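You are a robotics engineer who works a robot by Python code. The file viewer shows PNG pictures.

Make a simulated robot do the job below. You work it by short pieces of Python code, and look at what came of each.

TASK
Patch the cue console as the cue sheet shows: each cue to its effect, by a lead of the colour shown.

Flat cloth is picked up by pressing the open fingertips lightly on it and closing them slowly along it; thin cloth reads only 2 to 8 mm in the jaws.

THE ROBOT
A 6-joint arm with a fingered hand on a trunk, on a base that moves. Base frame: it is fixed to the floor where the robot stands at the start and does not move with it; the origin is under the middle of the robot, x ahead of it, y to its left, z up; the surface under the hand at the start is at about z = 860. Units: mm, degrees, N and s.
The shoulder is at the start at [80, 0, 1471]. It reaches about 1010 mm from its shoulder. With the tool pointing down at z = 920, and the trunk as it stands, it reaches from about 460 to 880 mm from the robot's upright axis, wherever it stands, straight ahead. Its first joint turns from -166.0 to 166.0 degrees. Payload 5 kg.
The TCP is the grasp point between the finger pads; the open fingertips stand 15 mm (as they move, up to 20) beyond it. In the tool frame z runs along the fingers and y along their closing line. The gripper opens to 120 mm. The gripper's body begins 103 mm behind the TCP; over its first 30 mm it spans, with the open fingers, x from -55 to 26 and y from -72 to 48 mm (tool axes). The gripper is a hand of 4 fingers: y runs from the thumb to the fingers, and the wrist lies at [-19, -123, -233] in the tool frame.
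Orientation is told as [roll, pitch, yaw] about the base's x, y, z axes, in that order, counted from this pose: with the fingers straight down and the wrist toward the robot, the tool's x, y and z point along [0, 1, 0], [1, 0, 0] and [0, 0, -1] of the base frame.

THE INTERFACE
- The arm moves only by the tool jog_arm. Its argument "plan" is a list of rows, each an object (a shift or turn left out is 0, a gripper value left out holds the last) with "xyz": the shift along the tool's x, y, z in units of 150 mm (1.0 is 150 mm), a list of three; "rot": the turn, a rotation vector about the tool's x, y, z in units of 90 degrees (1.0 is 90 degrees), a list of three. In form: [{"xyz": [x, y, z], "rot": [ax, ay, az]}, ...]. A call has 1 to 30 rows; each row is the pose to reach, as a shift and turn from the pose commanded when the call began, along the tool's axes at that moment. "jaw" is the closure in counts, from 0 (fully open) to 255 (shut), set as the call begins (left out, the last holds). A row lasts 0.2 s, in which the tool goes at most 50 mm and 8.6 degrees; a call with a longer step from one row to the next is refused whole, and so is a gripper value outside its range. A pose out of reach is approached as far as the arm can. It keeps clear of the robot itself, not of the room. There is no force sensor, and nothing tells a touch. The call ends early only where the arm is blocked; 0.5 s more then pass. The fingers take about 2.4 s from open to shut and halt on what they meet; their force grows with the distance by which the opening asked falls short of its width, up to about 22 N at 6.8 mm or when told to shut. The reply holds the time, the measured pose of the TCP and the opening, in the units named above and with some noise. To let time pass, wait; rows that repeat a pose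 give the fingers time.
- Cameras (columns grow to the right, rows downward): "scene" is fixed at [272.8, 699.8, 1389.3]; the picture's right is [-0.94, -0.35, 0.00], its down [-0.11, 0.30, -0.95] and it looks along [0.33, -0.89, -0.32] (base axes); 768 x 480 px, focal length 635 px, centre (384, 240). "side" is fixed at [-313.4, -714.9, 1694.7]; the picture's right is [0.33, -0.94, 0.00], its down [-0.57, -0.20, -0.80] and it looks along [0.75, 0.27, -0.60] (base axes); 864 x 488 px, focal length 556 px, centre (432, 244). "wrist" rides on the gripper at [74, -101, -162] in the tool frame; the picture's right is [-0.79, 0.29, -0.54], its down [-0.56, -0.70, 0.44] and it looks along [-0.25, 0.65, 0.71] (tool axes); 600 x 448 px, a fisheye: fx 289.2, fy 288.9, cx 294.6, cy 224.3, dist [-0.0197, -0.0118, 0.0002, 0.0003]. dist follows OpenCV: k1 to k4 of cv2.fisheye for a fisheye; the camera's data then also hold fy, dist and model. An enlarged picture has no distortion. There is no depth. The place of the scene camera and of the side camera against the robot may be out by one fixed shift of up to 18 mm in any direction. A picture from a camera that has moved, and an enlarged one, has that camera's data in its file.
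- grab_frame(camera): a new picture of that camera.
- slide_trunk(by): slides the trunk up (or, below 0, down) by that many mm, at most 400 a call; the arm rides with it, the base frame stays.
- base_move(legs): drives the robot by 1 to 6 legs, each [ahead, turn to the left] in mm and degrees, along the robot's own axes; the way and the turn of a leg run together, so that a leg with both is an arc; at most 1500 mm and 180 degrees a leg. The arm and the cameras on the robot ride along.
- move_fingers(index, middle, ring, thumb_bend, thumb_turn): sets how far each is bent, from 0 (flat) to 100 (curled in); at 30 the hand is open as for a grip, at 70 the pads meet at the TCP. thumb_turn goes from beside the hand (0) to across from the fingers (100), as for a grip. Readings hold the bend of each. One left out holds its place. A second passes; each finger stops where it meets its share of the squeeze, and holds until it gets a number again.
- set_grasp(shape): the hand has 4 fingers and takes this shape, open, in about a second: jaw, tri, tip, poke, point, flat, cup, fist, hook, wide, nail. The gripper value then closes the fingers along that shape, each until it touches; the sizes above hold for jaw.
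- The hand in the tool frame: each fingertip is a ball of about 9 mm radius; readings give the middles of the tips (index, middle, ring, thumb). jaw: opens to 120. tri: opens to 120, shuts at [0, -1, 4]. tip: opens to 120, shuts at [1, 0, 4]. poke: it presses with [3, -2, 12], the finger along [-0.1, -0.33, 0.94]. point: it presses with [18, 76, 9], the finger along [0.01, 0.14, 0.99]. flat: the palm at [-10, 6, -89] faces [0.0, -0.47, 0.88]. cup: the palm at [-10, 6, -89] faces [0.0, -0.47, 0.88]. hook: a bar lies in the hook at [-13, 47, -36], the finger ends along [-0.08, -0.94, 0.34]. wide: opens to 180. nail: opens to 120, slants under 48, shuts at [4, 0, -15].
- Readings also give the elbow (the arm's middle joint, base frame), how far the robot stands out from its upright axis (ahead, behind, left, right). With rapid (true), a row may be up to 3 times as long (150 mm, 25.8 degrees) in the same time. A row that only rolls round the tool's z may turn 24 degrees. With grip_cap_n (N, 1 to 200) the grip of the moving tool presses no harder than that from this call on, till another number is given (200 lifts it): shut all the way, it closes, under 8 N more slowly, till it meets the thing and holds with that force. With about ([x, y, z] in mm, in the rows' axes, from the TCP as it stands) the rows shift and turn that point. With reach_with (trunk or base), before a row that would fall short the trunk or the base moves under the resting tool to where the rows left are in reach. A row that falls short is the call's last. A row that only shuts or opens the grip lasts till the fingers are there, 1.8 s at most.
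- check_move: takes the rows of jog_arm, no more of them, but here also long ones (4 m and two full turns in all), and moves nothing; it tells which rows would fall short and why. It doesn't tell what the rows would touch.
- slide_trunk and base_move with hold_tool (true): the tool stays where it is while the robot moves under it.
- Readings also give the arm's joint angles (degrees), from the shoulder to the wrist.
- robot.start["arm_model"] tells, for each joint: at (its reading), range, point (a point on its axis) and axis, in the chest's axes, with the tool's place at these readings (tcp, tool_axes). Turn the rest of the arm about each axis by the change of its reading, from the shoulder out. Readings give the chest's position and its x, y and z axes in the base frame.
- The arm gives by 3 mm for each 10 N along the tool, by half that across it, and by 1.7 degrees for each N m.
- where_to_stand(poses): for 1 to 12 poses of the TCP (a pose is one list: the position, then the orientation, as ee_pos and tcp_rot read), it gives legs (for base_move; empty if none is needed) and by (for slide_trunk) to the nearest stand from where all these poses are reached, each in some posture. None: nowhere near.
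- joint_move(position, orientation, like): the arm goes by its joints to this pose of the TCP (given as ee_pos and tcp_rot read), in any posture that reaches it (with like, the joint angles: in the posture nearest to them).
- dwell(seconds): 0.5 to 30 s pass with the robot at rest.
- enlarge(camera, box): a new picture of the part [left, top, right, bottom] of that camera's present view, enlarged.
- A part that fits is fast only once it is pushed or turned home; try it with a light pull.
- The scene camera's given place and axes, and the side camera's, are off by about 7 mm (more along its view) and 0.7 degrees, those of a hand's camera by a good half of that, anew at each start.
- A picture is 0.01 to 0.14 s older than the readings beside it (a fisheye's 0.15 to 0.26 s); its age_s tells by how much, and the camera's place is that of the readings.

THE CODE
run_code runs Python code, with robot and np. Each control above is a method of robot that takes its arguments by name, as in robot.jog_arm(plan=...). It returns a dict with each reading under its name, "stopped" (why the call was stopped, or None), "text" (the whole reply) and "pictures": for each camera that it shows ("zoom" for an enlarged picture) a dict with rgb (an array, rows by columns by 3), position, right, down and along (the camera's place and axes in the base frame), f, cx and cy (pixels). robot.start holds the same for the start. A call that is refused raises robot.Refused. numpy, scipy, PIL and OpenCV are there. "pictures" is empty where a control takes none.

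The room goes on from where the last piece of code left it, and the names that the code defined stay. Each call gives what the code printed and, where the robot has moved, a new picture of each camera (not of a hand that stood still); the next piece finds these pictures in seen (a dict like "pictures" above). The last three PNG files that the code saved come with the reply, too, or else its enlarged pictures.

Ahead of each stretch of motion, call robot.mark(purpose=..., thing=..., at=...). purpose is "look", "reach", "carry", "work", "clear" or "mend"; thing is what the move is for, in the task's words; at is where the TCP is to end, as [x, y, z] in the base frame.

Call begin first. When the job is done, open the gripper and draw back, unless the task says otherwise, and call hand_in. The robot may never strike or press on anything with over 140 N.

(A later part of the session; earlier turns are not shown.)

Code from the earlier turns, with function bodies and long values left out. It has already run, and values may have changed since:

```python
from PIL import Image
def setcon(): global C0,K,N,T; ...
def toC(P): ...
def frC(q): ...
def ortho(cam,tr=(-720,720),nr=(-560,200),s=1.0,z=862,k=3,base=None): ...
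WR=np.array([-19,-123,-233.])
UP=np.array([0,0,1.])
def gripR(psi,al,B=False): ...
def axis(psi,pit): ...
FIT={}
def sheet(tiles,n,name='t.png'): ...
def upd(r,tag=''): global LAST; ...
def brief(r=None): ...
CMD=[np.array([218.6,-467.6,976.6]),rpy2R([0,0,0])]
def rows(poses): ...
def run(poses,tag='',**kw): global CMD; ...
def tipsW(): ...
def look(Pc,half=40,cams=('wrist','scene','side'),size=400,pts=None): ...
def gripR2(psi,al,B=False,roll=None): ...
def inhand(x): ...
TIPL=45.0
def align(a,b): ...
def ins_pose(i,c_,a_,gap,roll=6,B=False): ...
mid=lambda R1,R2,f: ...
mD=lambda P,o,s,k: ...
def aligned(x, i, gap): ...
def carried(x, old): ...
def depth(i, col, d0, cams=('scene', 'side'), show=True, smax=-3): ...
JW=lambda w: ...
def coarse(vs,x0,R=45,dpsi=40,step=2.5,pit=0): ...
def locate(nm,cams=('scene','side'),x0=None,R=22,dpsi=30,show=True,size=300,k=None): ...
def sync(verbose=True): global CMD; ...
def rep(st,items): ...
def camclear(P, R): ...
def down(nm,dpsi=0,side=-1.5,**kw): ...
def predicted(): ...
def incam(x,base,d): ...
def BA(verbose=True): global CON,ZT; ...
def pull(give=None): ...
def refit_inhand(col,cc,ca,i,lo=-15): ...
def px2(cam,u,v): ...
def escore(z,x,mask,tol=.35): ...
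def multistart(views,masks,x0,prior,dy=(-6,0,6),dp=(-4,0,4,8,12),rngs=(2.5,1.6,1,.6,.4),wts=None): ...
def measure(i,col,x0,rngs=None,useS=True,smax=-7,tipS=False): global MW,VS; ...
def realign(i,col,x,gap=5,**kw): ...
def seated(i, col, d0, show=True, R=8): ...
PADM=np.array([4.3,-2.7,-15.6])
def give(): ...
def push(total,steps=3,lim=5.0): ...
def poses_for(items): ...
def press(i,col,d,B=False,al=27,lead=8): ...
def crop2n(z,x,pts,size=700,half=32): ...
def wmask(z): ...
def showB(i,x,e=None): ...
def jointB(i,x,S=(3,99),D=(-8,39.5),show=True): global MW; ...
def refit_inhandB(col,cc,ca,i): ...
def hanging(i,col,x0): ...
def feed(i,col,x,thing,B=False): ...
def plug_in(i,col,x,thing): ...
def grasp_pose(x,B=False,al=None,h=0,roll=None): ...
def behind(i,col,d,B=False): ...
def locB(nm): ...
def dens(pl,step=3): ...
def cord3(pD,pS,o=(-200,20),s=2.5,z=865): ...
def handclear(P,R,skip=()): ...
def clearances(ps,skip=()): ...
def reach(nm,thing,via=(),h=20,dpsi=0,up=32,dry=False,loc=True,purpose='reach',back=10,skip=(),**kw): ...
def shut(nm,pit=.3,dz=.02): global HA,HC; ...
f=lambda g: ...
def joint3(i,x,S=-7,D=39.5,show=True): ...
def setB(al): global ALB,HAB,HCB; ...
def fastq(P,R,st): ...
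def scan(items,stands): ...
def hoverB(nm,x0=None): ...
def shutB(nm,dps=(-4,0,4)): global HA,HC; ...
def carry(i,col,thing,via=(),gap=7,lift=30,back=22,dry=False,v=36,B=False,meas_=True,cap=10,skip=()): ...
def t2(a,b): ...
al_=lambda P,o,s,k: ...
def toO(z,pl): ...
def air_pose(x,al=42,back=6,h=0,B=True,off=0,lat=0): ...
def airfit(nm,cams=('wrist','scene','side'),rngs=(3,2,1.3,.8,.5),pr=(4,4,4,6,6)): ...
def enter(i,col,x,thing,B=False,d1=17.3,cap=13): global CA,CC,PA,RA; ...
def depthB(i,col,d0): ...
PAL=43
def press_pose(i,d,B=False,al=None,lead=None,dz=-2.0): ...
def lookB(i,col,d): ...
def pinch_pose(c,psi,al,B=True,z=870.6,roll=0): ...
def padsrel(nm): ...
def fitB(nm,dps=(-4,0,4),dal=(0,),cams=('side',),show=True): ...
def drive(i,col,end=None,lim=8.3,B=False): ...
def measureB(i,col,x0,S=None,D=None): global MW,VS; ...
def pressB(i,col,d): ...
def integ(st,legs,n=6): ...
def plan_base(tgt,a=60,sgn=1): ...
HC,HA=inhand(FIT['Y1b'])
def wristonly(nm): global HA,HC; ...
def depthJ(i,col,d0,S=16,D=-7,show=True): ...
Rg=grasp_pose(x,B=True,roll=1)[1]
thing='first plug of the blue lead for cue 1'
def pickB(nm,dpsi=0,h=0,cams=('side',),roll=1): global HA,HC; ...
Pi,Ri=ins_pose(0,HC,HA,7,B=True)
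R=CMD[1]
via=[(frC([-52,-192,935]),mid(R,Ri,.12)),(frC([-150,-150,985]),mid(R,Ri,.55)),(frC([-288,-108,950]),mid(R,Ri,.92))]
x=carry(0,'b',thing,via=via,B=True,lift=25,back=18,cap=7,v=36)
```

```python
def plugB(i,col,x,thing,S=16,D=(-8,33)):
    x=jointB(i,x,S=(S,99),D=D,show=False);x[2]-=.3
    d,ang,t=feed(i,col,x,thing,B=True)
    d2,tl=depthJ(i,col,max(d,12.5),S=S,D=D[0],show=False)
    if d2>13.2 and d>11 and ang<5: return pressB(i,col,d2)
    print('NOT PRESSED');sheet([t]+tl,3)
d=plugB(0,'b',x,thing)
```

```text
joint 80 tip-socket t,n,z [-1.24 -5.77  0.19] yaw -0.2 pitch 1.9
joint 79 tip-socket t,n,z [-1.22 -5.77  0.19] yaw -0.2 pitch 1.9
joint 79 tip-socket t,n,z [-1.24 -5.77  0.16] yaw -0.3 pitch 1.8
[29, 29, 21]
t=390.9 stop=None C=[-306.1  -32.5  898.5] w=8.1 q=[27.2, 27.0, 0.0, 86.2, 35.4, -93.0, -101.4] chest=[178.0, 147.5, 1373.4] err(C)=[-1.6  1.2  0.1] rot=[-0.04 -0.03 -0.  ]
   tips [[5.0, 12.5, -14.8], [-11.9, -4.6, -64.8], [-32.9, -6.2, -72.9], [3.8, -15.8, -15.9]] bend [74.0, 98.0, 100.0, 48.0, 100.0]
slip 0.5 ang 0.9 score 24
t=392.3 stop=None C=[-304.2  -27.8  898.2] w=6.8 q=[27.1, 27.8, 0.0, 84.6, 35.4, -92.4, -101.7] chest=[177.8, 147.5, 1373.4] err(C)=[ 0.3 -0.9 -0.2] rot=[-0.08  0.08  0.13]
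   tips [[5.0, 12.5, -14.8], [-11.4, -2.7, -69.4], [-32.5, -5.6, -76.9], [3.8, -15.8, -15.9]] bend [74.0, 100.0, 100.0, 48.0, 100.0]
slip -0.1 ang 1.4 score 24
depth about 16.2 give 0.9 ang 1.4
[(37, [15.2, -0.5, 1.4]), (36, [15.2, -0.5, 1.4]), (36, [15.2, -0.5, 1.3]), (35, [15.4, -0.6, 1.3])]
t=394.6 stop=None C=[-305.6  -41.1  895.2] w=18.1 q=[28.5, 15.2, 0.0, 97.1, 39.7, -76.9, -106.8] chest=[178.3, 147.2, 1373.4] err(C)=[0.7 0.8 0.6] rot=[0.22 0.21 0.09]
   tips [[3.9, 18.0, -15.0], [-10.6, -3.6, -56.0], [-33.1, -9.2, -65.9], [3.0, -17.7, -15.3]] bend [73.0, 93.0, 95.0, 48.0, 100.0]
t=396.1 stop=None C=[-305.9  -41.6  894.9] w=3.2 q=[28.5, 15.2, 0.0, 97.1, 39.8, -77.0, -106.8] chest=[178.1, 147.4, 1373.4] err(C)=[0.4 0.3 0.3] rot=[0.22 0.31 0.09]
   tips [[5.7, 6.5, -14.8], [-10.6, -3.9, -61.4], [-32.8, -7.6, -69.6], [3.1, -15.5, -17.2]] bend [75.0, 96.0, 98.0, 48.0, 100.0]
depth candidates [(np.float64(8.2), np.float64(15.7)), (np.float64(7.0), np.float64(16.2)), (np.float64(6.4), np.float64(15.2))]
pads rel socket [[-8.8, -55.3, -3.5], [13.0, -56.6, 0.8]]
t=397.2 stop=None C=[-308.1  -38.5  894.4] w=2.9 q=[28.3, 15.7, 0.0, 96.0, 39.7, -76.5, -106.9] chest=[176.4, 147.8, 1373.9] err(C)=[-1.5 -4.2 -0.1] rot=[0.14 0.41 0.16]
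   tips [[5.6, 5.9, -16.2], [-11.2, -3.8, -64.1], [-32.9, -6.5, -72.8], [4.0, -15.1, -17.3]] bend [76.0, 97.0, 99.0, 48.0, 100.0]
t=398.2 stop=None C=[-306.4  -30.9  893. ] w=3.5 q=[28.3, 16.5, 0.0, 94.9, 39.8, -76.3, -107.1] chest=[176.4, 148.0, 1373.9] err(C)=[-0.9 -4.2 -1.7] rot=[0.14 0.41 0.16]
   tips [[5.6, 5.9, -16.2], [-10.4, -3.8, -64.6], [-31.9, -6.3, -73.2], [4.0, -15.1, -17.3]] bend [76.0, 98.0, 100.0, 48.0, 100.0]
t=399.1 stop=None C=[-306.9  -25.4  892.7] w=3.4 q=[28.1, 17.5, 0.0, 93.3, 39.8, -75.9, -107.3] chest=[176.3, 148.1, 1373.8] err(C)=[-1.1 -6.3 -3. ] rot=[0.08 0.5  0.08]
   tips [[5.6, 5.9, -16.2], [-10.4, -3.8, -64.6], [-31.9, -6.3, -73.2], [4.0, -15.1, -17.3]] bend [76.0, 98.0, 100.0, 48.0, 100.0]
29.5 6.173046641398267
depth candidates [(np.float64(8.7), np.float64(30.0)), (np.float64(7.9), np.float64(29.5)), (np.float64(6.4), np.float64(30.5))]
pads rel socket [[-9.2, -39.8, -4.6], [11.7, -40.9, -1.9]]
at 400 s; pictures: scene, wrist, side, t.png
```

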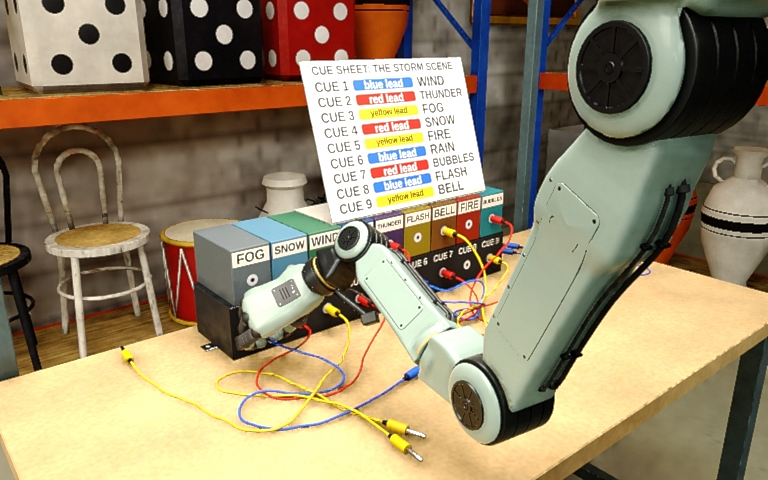

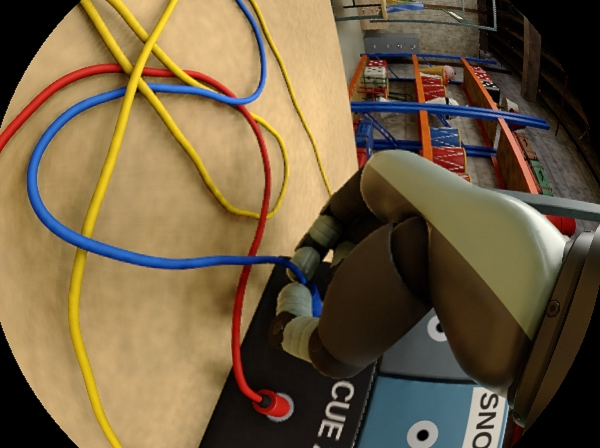

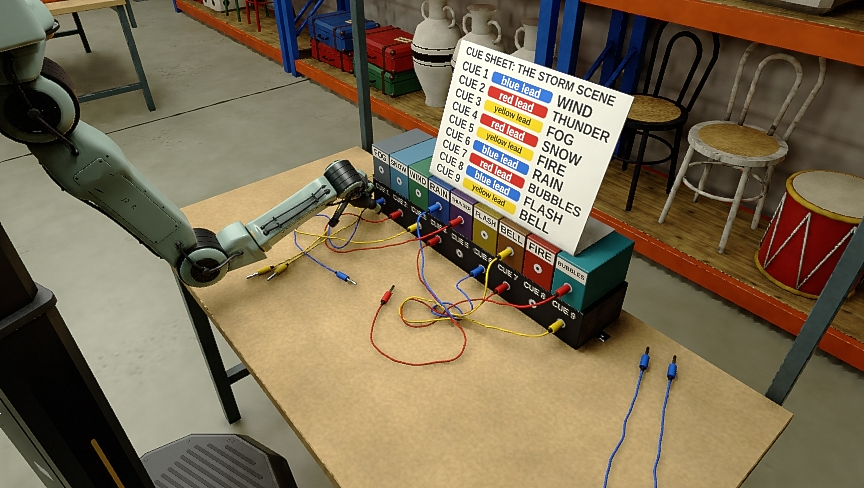

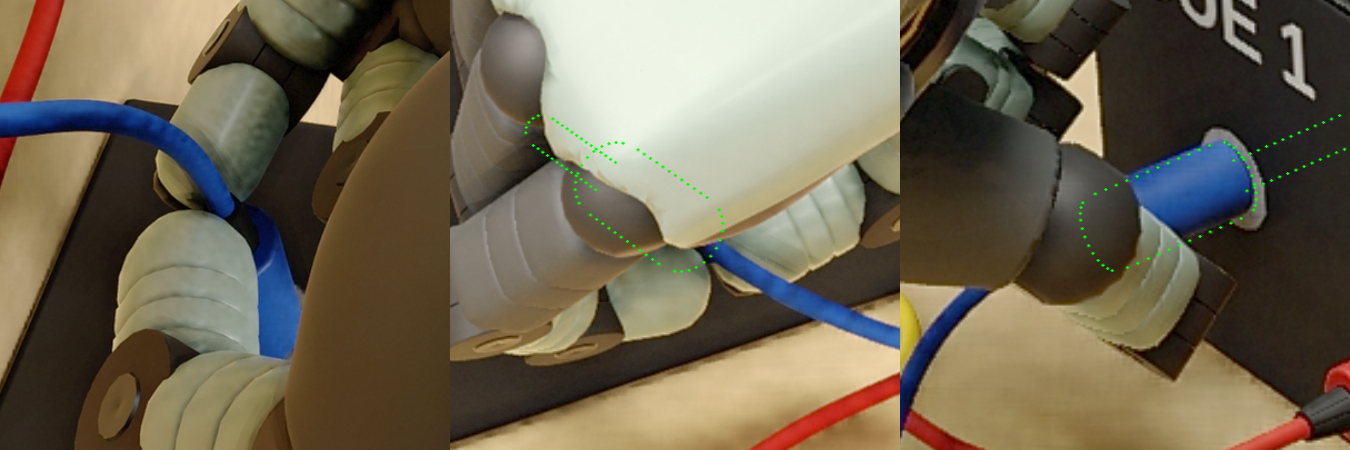

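```python
PLUGGED=[6,17,8,15,3,5,12,13,1,2,0]
def press_pose(i,d,B=False,al=None,lead=None,dz=None):
    R=gripR2(4,PAL,True,2) if B else gripR(8,27)
    return K[i]+N*(d-TIPL-26)+UP*(-1.3 if B else -2.0)-T*.7-R@PADM,R
def wristclear(ps):
    o=[]
    for P,R in ps:
        q=toC(P+R@WR);o.append(np.linalg.norm(np.maximum(0,np.maximum(np.array([-345,0,850])-q,q-np.array([345,150,1058])))))
    return round(min(o))
tl=locate('Y1a',('scene',),R=10,dpsi=12,show=True)
BACKB=7;x=FIT['Y1a'].copy();x[3]+=20
Rg=grasp_pose(x,B=True,roll=1)[1];R=CMD[1]
via=[(frC([-400,-105,965]),mid(R,Rg,.6)),(frC([-490,-20,955]),Rg)]
ps=reach('Y1a','x',via=via,B=True,roll=1,dpsi=20,up=35,back=28,dry=True,skip=(0,));print(wristclear(ps+[grasp_pose(x,B=True,roll=1)]))
```

```text
Y1a ('scene',) [-490.32  119.82  867.5 ] psi 5.0 score 1.42 n [62] moved 0.1
rows 15 maxerr 0.0 qmin [   4.   13.   39.   11.  -84. -108.] qmax [ 28.  48. 114.  40. -45. -58.] maxstep 14 elbow [-278. -535.  986.]
hand-console 31 (row 0) hand-plugs 40 (row 0) cam 111 / 99
80
at 400 s; pictures: t.png
```

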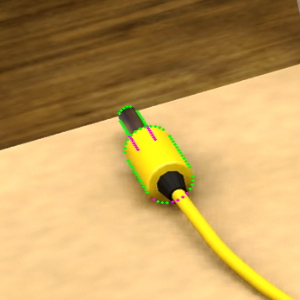

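```python
pull()
thing='second plug of the yellow lead for FOG'
FIT['Y1a'][:3]+=2.5*T-1*N
reach('Y1a',thing,via=via,B=True,roll=1,dpsi=20,up=35,back=28,loc=False,skip=(0,))
print(depth(0,'b',29,show=False)[0])
xw=hoverB('Y1a');padsrel('Y1a')
```

```text
t=400.8 stop=None C=[-306.5  -28.5  895. ] w=0.0 q=[28.4, 16.8, 0.0, 94.8, 39.8, -76.2, -107.1] chest=[179.5, 145.6, 1373.4] err(C)=[-0.7  1.3 -0.7] rot=[0.14 0.21 0.16]
   tips [[6.4, 7.3, -14.2], [-10.4, -3.8, -64.6], [-33.0, -6.2, -73.5], [2.3, -14.0, -15.8]] bend [75.0, 98.0, 100.0, 48.0, 100.0]
rows 15 maxerr 0.0 qmin [   4.   12.   42.   11.  -84. -107.] qmax [ 29.  46. 115.  40. -47. -57.] maxstep 13 elbow [-278. -536.  983.]
hand-console 41 (row 0) hand-plugs 46 (row 0) cam 109 / 99
t=404.8 stop=None C=[-487.6  122.   879.3] w=28.0 q=[6.8, 46.1, 0.0, 46.2, 17.0, -50.5, -68.1] chest=[178.8, 147.6, 1372.5] err(C)=[-1.3 -0.1  0.7] rot=[ 0.17 -0.   -0.11]
   tips [[3.2, 23.5, -15.1], [-12.1, -4.3, -55.4], [-32.9, -8.5, -65.0], [3.1, -24.1, -16.1]] bend [71.0, 93.0, 95.0, 48.0, 100.0]
scene depth 29.8 tilt [-0.11 -0.91] n 20 44
side depth 29.6 tilt [-0.39 -2.9 ] n 19 43
{'scene': np.float64(29.849389816020317), 'side': np.float64(29.56258882139299)}
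wrist - fixed [-0.77  0.54 -0.86] psi 5.1 score 25
pads along,left,z [[1.5, 25.7, 890.6], [-15.1, -18.9, 892.5]]
at 405 s; pictures: scene, wrist, side, t.png
```

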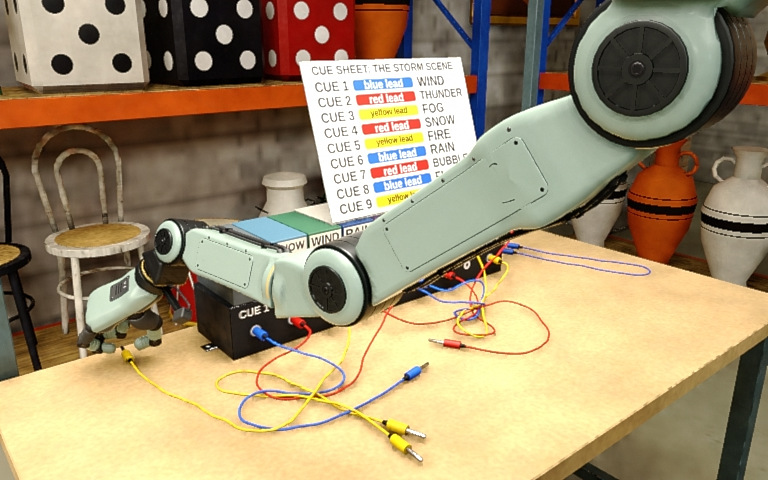

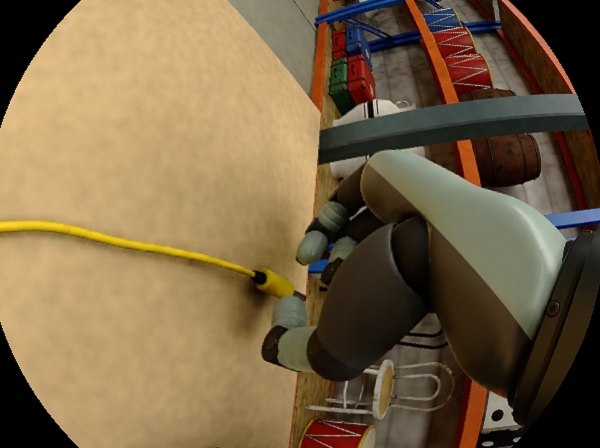

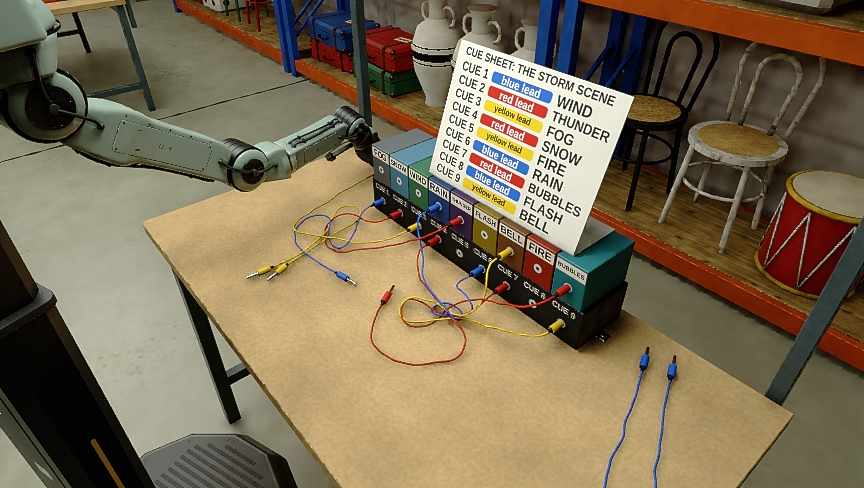

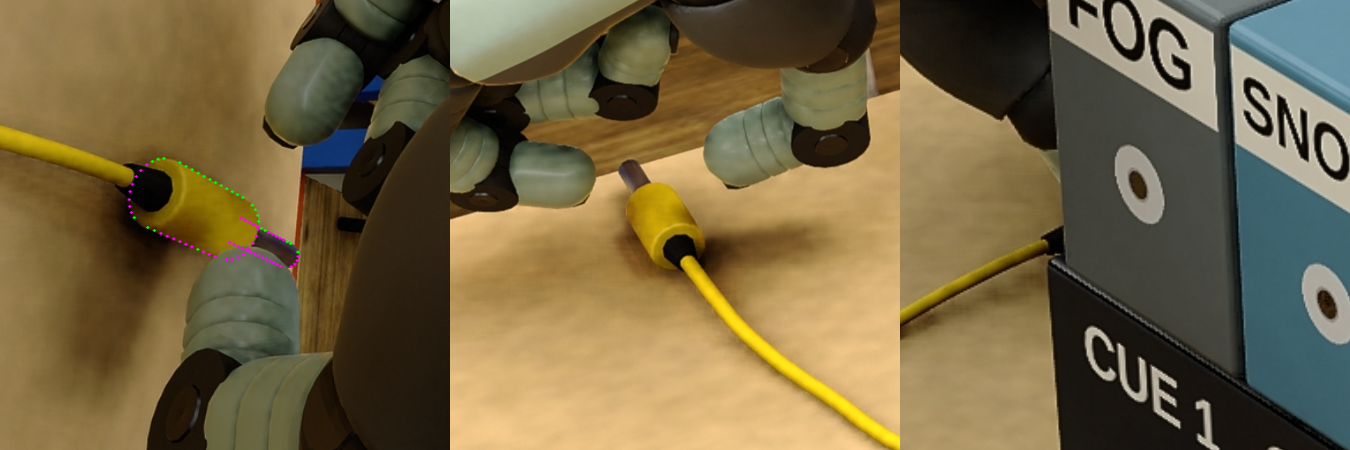

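```python
FIT['Y1a'][:3]+=2.0*T
pickB('Y1a',dpsi=16,cams=('scene',),h=-.5)
t=wristonly('Y1a');HC[1]=.5*HC[1]-.9
```

```text
rows 4 maxerr 0.0 qmin [  7.  46.  40.  18. -50. -77.] qmax [  8.  48.  45.  23. -48. -70.] maxstep 3 elbow [-343. -347. 1120.]
t=406.6 stop=None C=[-485.   122.5  858.8] w=28.2 q=[8.0, 47.5, 0.0, 40.1, 22.8, -47.5, -76.9] chest=[178.6, 147.7, 1372.5] err(C)=[-0.9 -0.   0.7] rot=[-0.17 -0.2  -0.09]
   tips [[3.2, 23.5, -15.1], [-12.1, -4.3, -55.4], [-32.9, -8.5, -65.0], [3.1, -24.1, -16.1]] bend [71.0, 93.0, 95.0, 48.0, 100.0]
pads along,lat,z [[0.2, -24.7, 870.0], [-13.2, 21.0, 871.7]]
t=408.3 stop=None C=[-484.8  122.3  859.2] w=10.2 q=[8.0, 47.5, 0.0, 40.2, 22.8, -47.6, -76.9] chest=[178.4, 147.7, 1372.5] err(C)=[-0.7 -0.2  1.1] rot=[-0.17 -0.2  -0.09]
   tips [[5.4, 13.0, -14.6], [-12.1, -3.8, -62.4], [-33.1, -8.0, -71.4], [2.5, -17.2, -16.8]] bend [74.0, 96.0, 98.0, 48.0, 100.0]
t=408.8 stop=None C=[-485.   122.2  859.1] w=10.1 q=[8.0, 47.5, 0.0, 40.2, 22.9, -47.6, -76.9] chest=[178.3, 147.8, 1372.5] err(C)=[-0.9 -0.3  1. ] rot=[-0.25 -0.2  -0.04]
   tips [[5.4, 13.0, -14.6], [-11.6, -3.8, -64.1], [-33.6, -7.8, -73.6], [2.5, -17.2, -16.8]] bend [74.0, 97.0, 99.0, 48.0, 100.0]
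score 36 moved [-0.35  1.18 -0.3 ] psi 15.9
pads along,left,z [[-8.3, 13.1, 869.0], [-9.5, -17.0, 872.8]]
[-1.88  0.68 -8.24] [-0.86  0.09  0.5 ]
wrist only [-0.52 -1.5  -8.65] [-0.87  0.09  0.49] 31
at 409 s; pictures: scene, wrist, side, t.png
```

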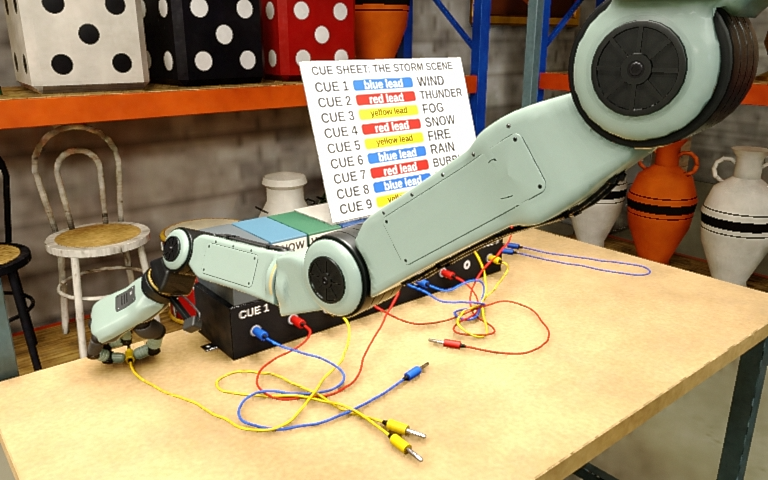

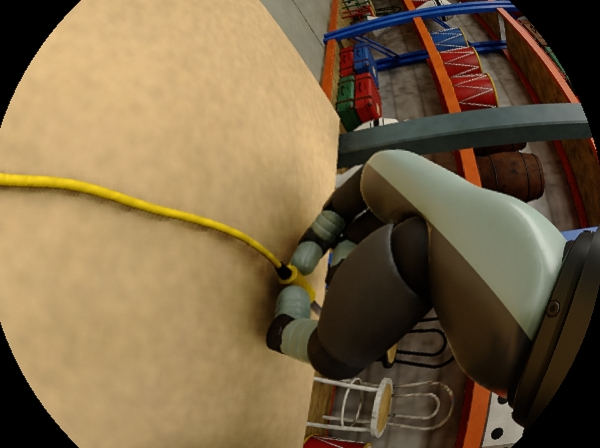

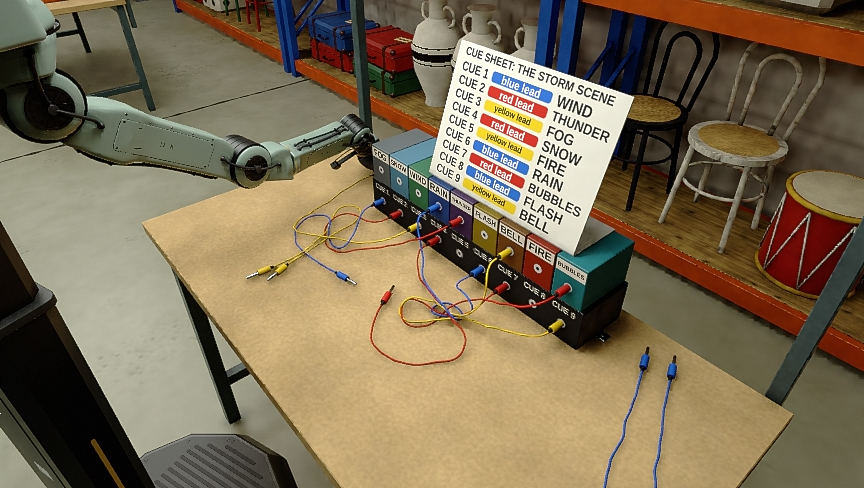

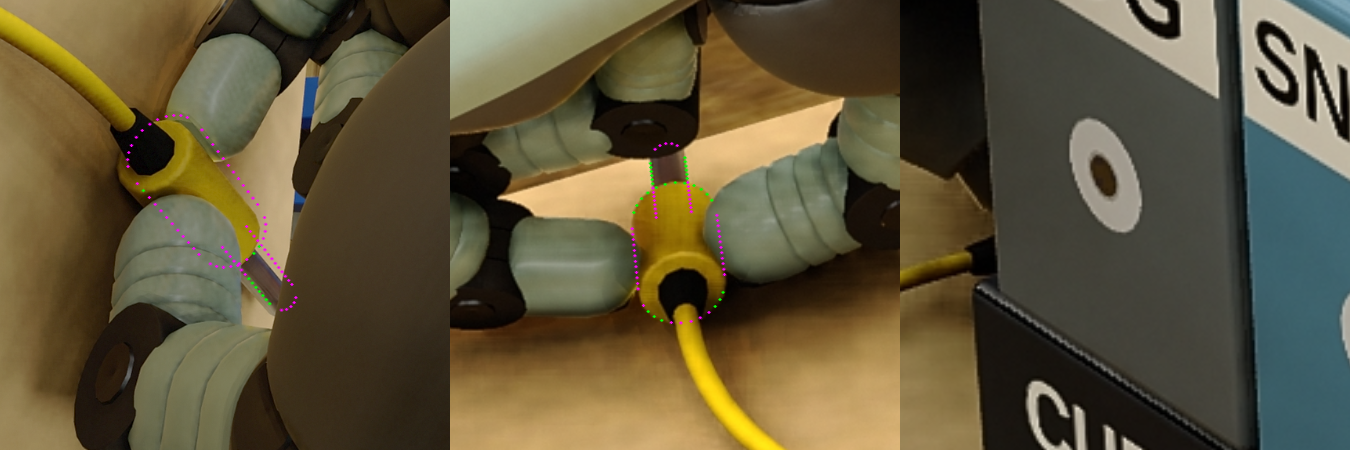

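```python
HA=np.array([-.87,.05,.49]);HA/=np.linalg.norm(HA)
Pi,Ri=ins_pose(9,HC,HA,7,B=True);R=CMD[1]
via=[(frC([-480,-40,965]),R),(frC([-385,-105,998]),mid(R,Ri,.5))]
ps=carry(9,'y',thing,via=via,B=True,lift=35,back=20,dry=True);print(wristclear(ps))
x=carry(9,'y',thing,via=via,B=True,lift=35,back=20,cap=7,v=36)
```

```text
rows 19 maxerr 0.0 qmin [   6.   20.   41.   15. -103.  -98.] qmax [ 29.  48. 115.  39. -48. -62.] maxstep 12 elbow [-283. -485. 1004.]
hand-console -3 (row 16) hand-plugs 80 (row 18) cam 96 / 99
66
rows 19 maxerr 0.0 qmin [   6.   20.   41.   15. -103.  -98.] qmax [ 29.  48. 115.  39. -48. -62.] maxstep 12 elbow [-283. -485. 1004.]
hand-console -3 (row 16) hand-plugs 80 (row 18) cam 96 / 99
t=412.5 stop=None C=[-304.5  -48.3  992.6] w=7.7 q=[26.8, 28.1, 0.0, 101.0, 34.5, -101.6, -90.3] chest=[178.6, 147.7, 1372.5] err(C)=[ 1.1 -0.2  0. ] rot=[-0.08 -0.03 -0.15]
   tips [[4.7, 11.8, -13.9], [-11.0, -3.7, -64.3], [-33.6, -5.5, -73.9], [2.4, -16.0, -16.4]] bend [74.0, 98.0, 100.0, 48.0, 100.0]
wloc [0, 1, 2, 10] [ 2.11 -2.14  0.98 -0.09 -0.01 -0.11] rms 0.16
w 33 tip-socket t,n,z [-0.93 -6.66  3.3 ] yaw -1.0 pitch 4.1
w 32 tip-socket t,n,z [-0.89 -6.63  3.36] yaw -0.9 pitch 4.2
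w 32 tip-socket t,n,z [-0.95 -6.69  3.29] yaw -1.0 pitch 4.1
at 413 s; pictures: scene, wrist, side, t.png
```

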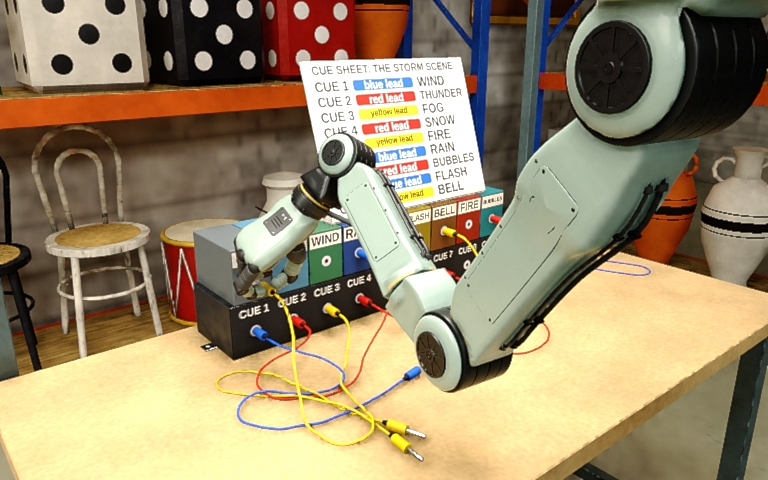

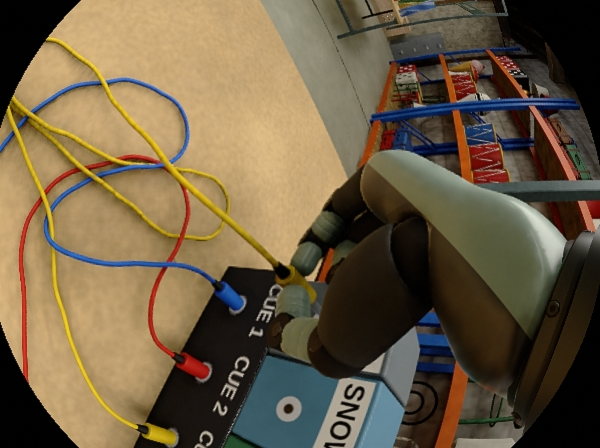

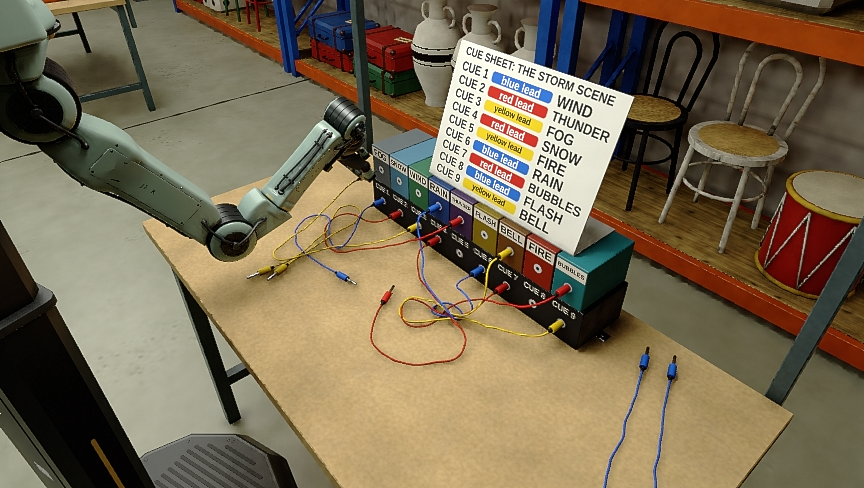

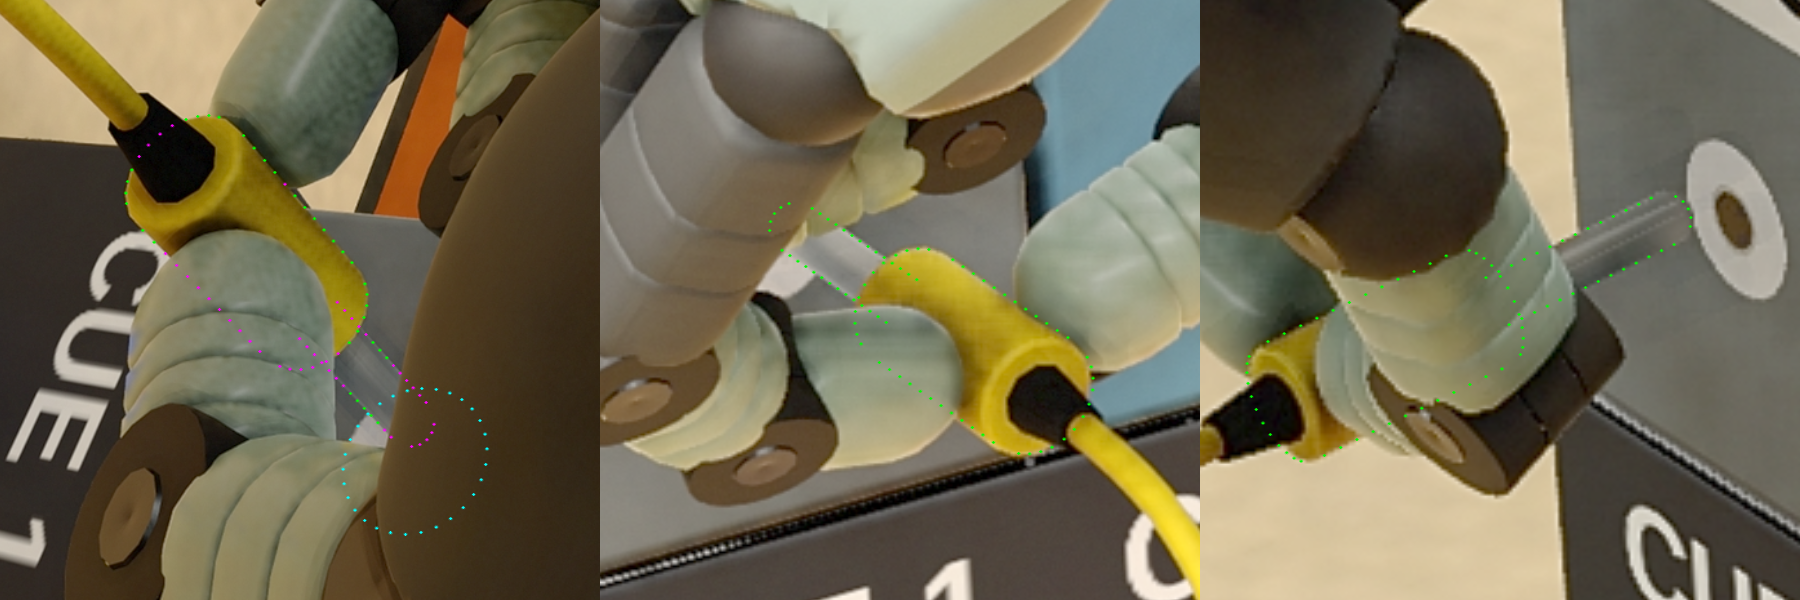

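```python
def enter(i,col,x,thing,B=False,d1=17.3,cap=13,keep=None):
    global PA,RA,CC,CA
    robot.mark(purpose='work',thing=thing,at=(K[i]-36*N).round().tolist())
    CC,CA=incam(x,MW[0],MW[1]);a=axis(*x[3:]);tip=x[:3]+TIPL*a;gap=-((tip-K[i])@N)
    kp=(float(np.clip(x[4],0,5)) if B else 0) if keep is None else keep
    dR=align(a,axis(0,kp));P0,R0_=CMD;RA=dR@R0_;Q=x[:3]-7.5*a
    P_tip=K[i]+dR@(P0-tip);PA=K[i]-52.5*N+dR@(P0-Q)
    pos=lambda d:P_tip+(PA-P_tip)*np.clip((d-2)/7.5,0,1)+N*d
    Pg=pos(-gap);g1=min(4,gap);big=np.linalg.norm(Pg-P0)>2.5
    ps=([(P0+(Pg-P0)*.55+N*(gap-g1)*.3,mid(R0_,RA,.55))] if big else [])+[(pos(-(g1+(gap-g1)*.4)),RA)]+[(pos(d),RA) for d in(-g1*.8,-1,1.5,5,8.5,10.5)]
    print('clear at feed',handclear(pos(d1-1.5),RA,skip=(i,)))
    r=run(ps,'enter');f=refit_inhandB if B else refit_inhand
    slip,ang,t=f(col,CC,CA,i)
    if slip<-3.5 or ang>6+abs(kp) or give()>2.5: print('NOT IN?');return 10.5+slip-.7,ang,t
    run([(PA+N*d+T*a+UP*b,RA) for d,a,b in((11.3,-.7,.3),(12.5,0,-.8),(14,.7,0),(15.7,0,.5),(d1,0,0))],'feed',jaw=255,grip_cap_n=cap)
    slip,ang,t=f(col,CC,CA,i)
    return d1+slip-.7,max(0,ang-abs(kp)),t
d=plugB(9,'y',x,thing,S=24,D=(-9,30))
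```

```text
joint 84 tip-socket t,n,z [-0.88 -6.36  3.4 ] yaw -0.7 pitch 4.5
joint 84 tip-socket t,n,z [-0.88 -6.36  3.41] yaw -0.7 pitch 4.5
joint 84 tip-socket t,n,z [-0.89 -6.36  3.4 ] yaw -0.7 pitch 4.5
[35, 30, 20]
clear at feed (np.float64(-1.1), np.float64(83.7))
t=415.1 stop=None C=[-307.2  -31.2  992.3] w=8.1 q=[26.4, 29.9, 0.0, 97.6, 33.8, -99.8, -90.5] chest=[178.4, 147.8, 1372.5] err(C)=[-2.   0.2 -1.3] rot=[-0.    0.06 -0.33]
   tips [[5.3, 11.6, -14.8], [-11.0, -3.7, -64.3], [-32.9, -6.5, -73.0], [2.4, -15.8, -16.7]] bend [74.0, 98.0, 99.0, 48.0, 100.0]
slip -1.4 ang 3.8 score 27
t=416.5 stop=None C=[-304.6  -25.7  993. ] w=7.7 q=[26.3, 30.7, 0.0, 96.4, 33.8, -99.5, -90.8] chest=[178.3, 148.0, 1372.5] err(C)=[ 0.6 -1.1 -0.6] rot=[-0.14 -0.05 -0.37]
   tips [[6.3, 12.5, -13.6], [-10.9, -3.8, -70.6], [-33.1, -4.5, -76.3], [4.0, -15.6, -15.9]] bend [74.0, 100.0, 100.0, 48.0, 100.0]
slip -1.8 ang 5.1 score 25
depth about 14.4 give 1.1 ang 0.6
[(38, [15.0, 1.6, 0.4]), (38, [15.0, 1.5, 0.4]), (38, [15.0, 1.5, 0.4]), (38, [15.0, 1.5, 0.4])]
t=418.9 stop=None C=[-306.7  -42.9  991.1] w=17.1 q=[28.6, 20.2, 0.0, 106.7, 39.0, -88.3, -97.8] chest=[178.8, 147.6, 1372.5] err(C)=[ 0.3 -0.8  0.5] rot=[-0.2  -0.01 -0.07]
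   tips [[3.0, 18.4, -14.6], [-11.6, -3.9, -57.0], [-33.0, -9.2, -66.3], [3.5, -18.3, -15.8]] bend [73.0, 93.0, 96.0, 48.0, 100.0]
t=420.2 stop=None C=[-306.5  -42.3  991. ] w=3.4 q=[28.6, 20.3, 0.0, 106.6, 38.9, -88.3, -97.8] chest=[178.6, 147.6, 1372.5] err(C)=[ 0.5 -0.2  0.4] rot=[-0.2   0.09 -0.07]
   tips [[5.9, 7.9, -15.3], [-11.7, -4.1, -60.4], [-32.9, -7.7, -69.9], [3.2, -14.3, -15.9]] bend [75.0, 96.0, 97.0, 48.0, 100.0]
depth candidates [(np.float64(10.3), np.float64(15.0)), (np.float64(9.3), np.float64(14.5)), (np.float64(7.7), np.float64(15.5))]
pads rel socket [[-10.7, -56.5, -2.5], [11.4, -56.4, 0.5]]
t=421.3 stop=None C=[-307.7  -37.3  990.6] w=3.7 q=[28.4, 20.9, 0.0, 105.5, 38.9, -88.0, -98.0] chest=[176.8, 147.9, 1372.0] err(C)=[-0.4 -2.9  0.3] rot=[-0.27 -0.01 -0.14]
   tips [[6.1, 6.6, -15.9], [-11.5, -3.5, -63.5], [-32.5, -6.8, -73.3], [4.0, -14.8, -16.3]] bend [76.0, 98.0, 99.0, 48.0, 100.0]
t=422.3 stop=None C=[-307.2  -29.8  989.4] w=3.6 q=[28.3, 21.8, 0.0, 104.0, 38.9, -87.4, -98.3] chest=[176.9, 147.8, 1372.0] err(C)=[-0.4 -3.  -1. ] rot=[-0.34 -0.01 -0.07]
   tips [[5.1, 5.4, -17.0], [-10.6, -2.5, -65.0], [-33.0, -7.0, -74.1], [3.8, -16.2, -15.9]] bend [76.0, 98.0, 100.0, 48.0, 100.0]
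t=423.0 stop=None C=[-308.7  -24.8  989.1] w=3.6 q=[28.2, 22.6, 0.0, 102.8, 38.8, -87.2, -98.4] chest=[176.4, 148.1, 1372.0] err(C)=[-1.9 -5.8 -2.1] rot=[-0.34  0.19 -0.22]
   tips [[5.1, 5.4, -17.0], [-10.6, -2.5, -65.0], [-33.0, -7.0, -74.1], [3.8, -16.2, -15.9]] bend [76.0, 98.0, 100.0, 48.0, 100.0]
29.5 5.758874216759507
depth candidates [(np.float64(9.3), np.float64(30.0)), (np.float64(9.3), np.float64(29.5)), (np.float64(5.8), np.float64(29.0))]
pads rel socket [[-10.5, -39.7, -2.6], [11.2, -39.4, -1.8]]
at 424 s; pictures: scene, wrist, side, t.png
```

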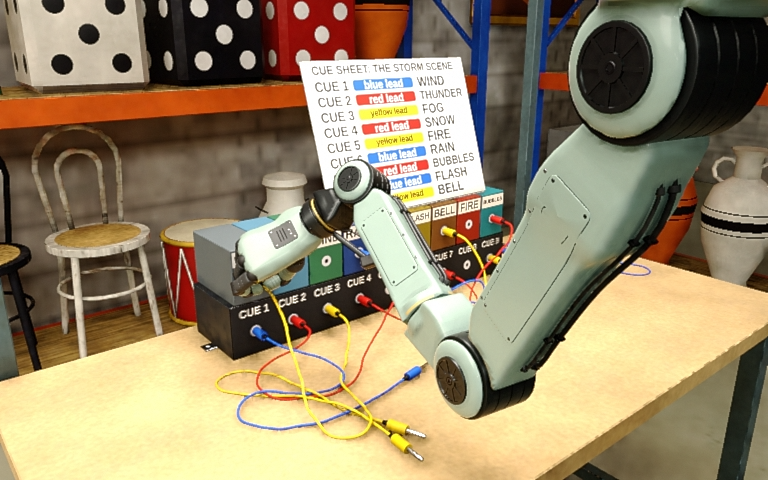

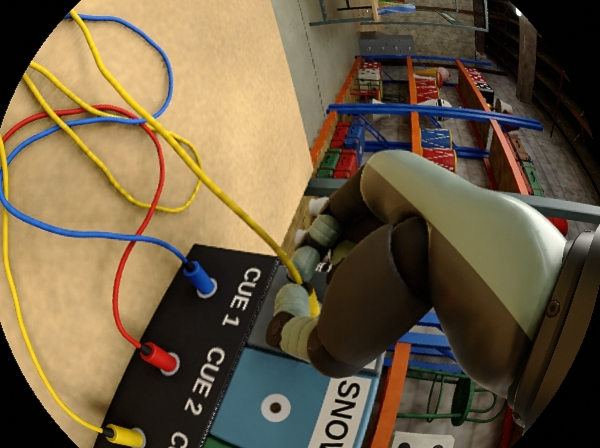

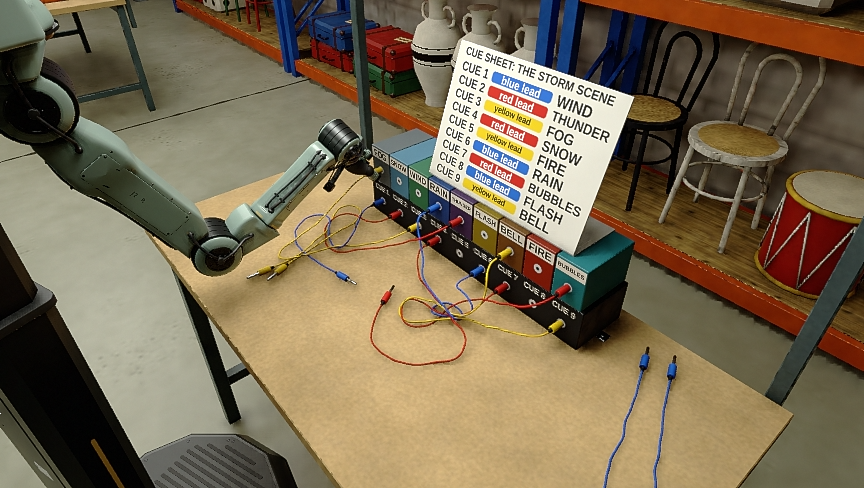

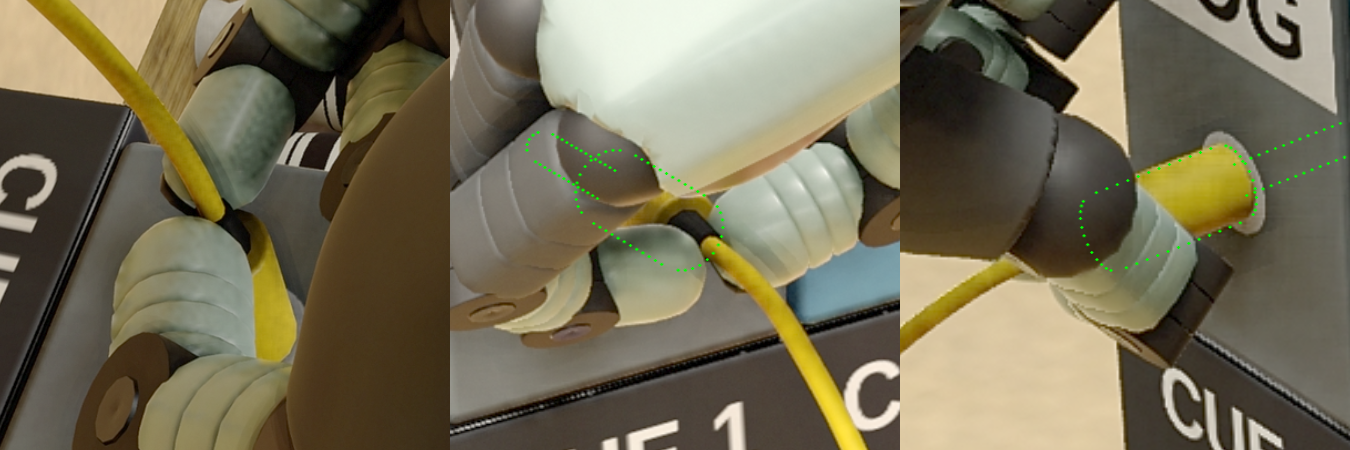

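```python
PLUGGED=[6,17,8,15,3,5,12,13,1,2,0,9];BACKB=8
tl=locate('B1b',('side',),R=14,dpsi=14,show=False)
x=FIT['B1b'].copy();Rg=grasp_pose(x,B=True,roll=1)[1];R=CMD[1]
via=[(frC([-255,-150,1025]),mid(R,Rg,.4)),(frC([-170,-228,955]),mid(R,Rg,.92))]
ps=reach('B1b','x',via=via,B=True,roll=1,up=22,back=28,dry=True,skip=(9,))
sheet(tl,1);Image.fromarray(ortho('side',(-520,50),(-450,20),1.9,z=865,k=6)).save('c.png')
```

```text
B1b ('side',) [-146.75 -235.49  867.5 ] psi 78.9 score 1.35 n [75] moved 7.7
rows 16 maxerr 0.0 qmin [ 28.  -9. 102.  -8. -93. -98.] qmax [ 31.  23. 136.  39. -71. -33.] maxstep 7 elbow [-274. -664.  963.]
hand-console 39 (row 0) hand-plugs 99 (row 0) cam 230 / 99
at 424 s; pictures: t.png, c.png
```

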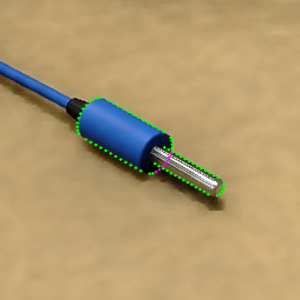

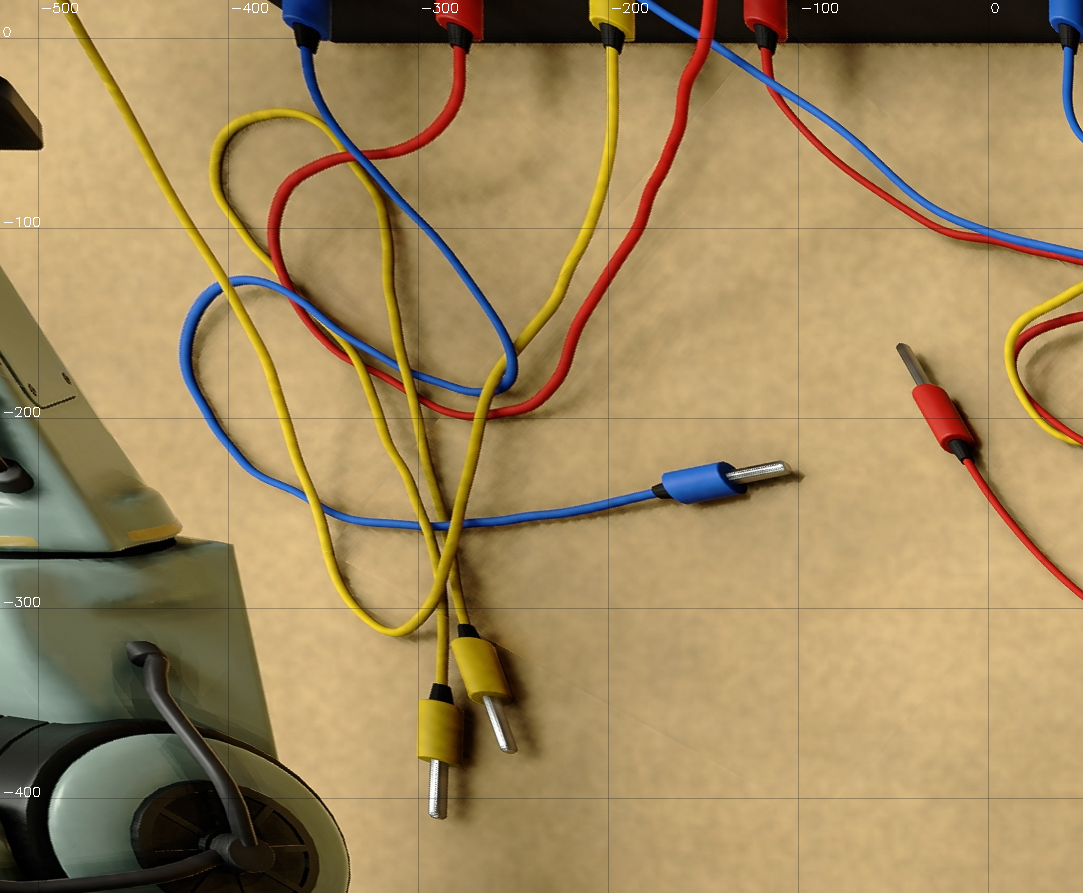

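```python
print(robot.check_move(plan=rows(ps+[grasp_pose(FIT['B1b'],B=True,roll=1)]))['text'][:400])
pull()
thing='second plug of the blue lead for WIND'
reach('B1b',thing,via=via,B=True,roll=1,up=22,back=28,loc=False,skip=(9,))
print(depth(9,'y',29,show=False)[0])
xw=hoverB('B1b');padsrel('B1b')
```

```text
every row is in reach
fingertips at the last pose, as now bent (base frame): [[571.0, -182.0, 870.0], [566.0, -172.0, 921.0], [558.0, -184.0, 939.0], [550.0, -177.0, 871.0]]
t=424.8 stop=None C=[-307.7  -28.2  990.7] w=0.7 q=[28.3, 22.0, 0.0, 104.0, 38.8, -87.4, -98.2] chest=[179.3, 146.4, 1373.1] err(C)=[-0.9  1.2 -0.5] rot=[-0.27  0.19 -0.  ]
   tips [[5.9, 7.0, -15.8], [-10.6, -2.5, -65.0], [-32.3, -5.4, -73.8], [2.9, -14.9, -14.6]] bend [76.0, 98.0, 100.0, 48.0, 100.0]
rows 16 maxerr 0.0 qmin [ 28.  -9. 105.  -8. -93. -98.] qmax [ 31.  22. 137.  39. -71. -33.] maxstep 7 elbow [-274. -664.  964.]
hand-console 48 (row 0) hand-plugs 99 (row 0) cam 240 / 99
t=428.8 stop=None C=[-142.6 -236.   877. ] w=27.8 q=[31.2, -8.5, 0.0, 127.0, -7.8, -74.4, -33.5] chest=[178.2, 147.0, 1373.0] err(C)=[ 1.6 -1.1 -1.6] rot=[0.04 0.1  0.08]
   tips [[4.4, 23.5, -14.5], [-11.6, -4.4, -54.8], [-32.6, -7.9, -66.2], [3.1, -24.2, -15.1]] bend [71.0, 93.0, 95.0, 48.0, 100.0]
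scene depth 30.0 tilt [ 0.98 -0.76] n 20 44
side depth 29.5 tilt [-0.98 -2.23] n 19 43
{'scene': np.float64(29.991779191533933), 'side': np.float64(29.507484346181382)}
wrist - fixed [ 4.06  2.9  -4.69] psi 78.7 score 28
pads along,left,z [[-9.1, 21.6, 887.5], [-8.4, -26.1, 889.4]]
at 429 s; pictures: scene, wrist, side, t.png
```

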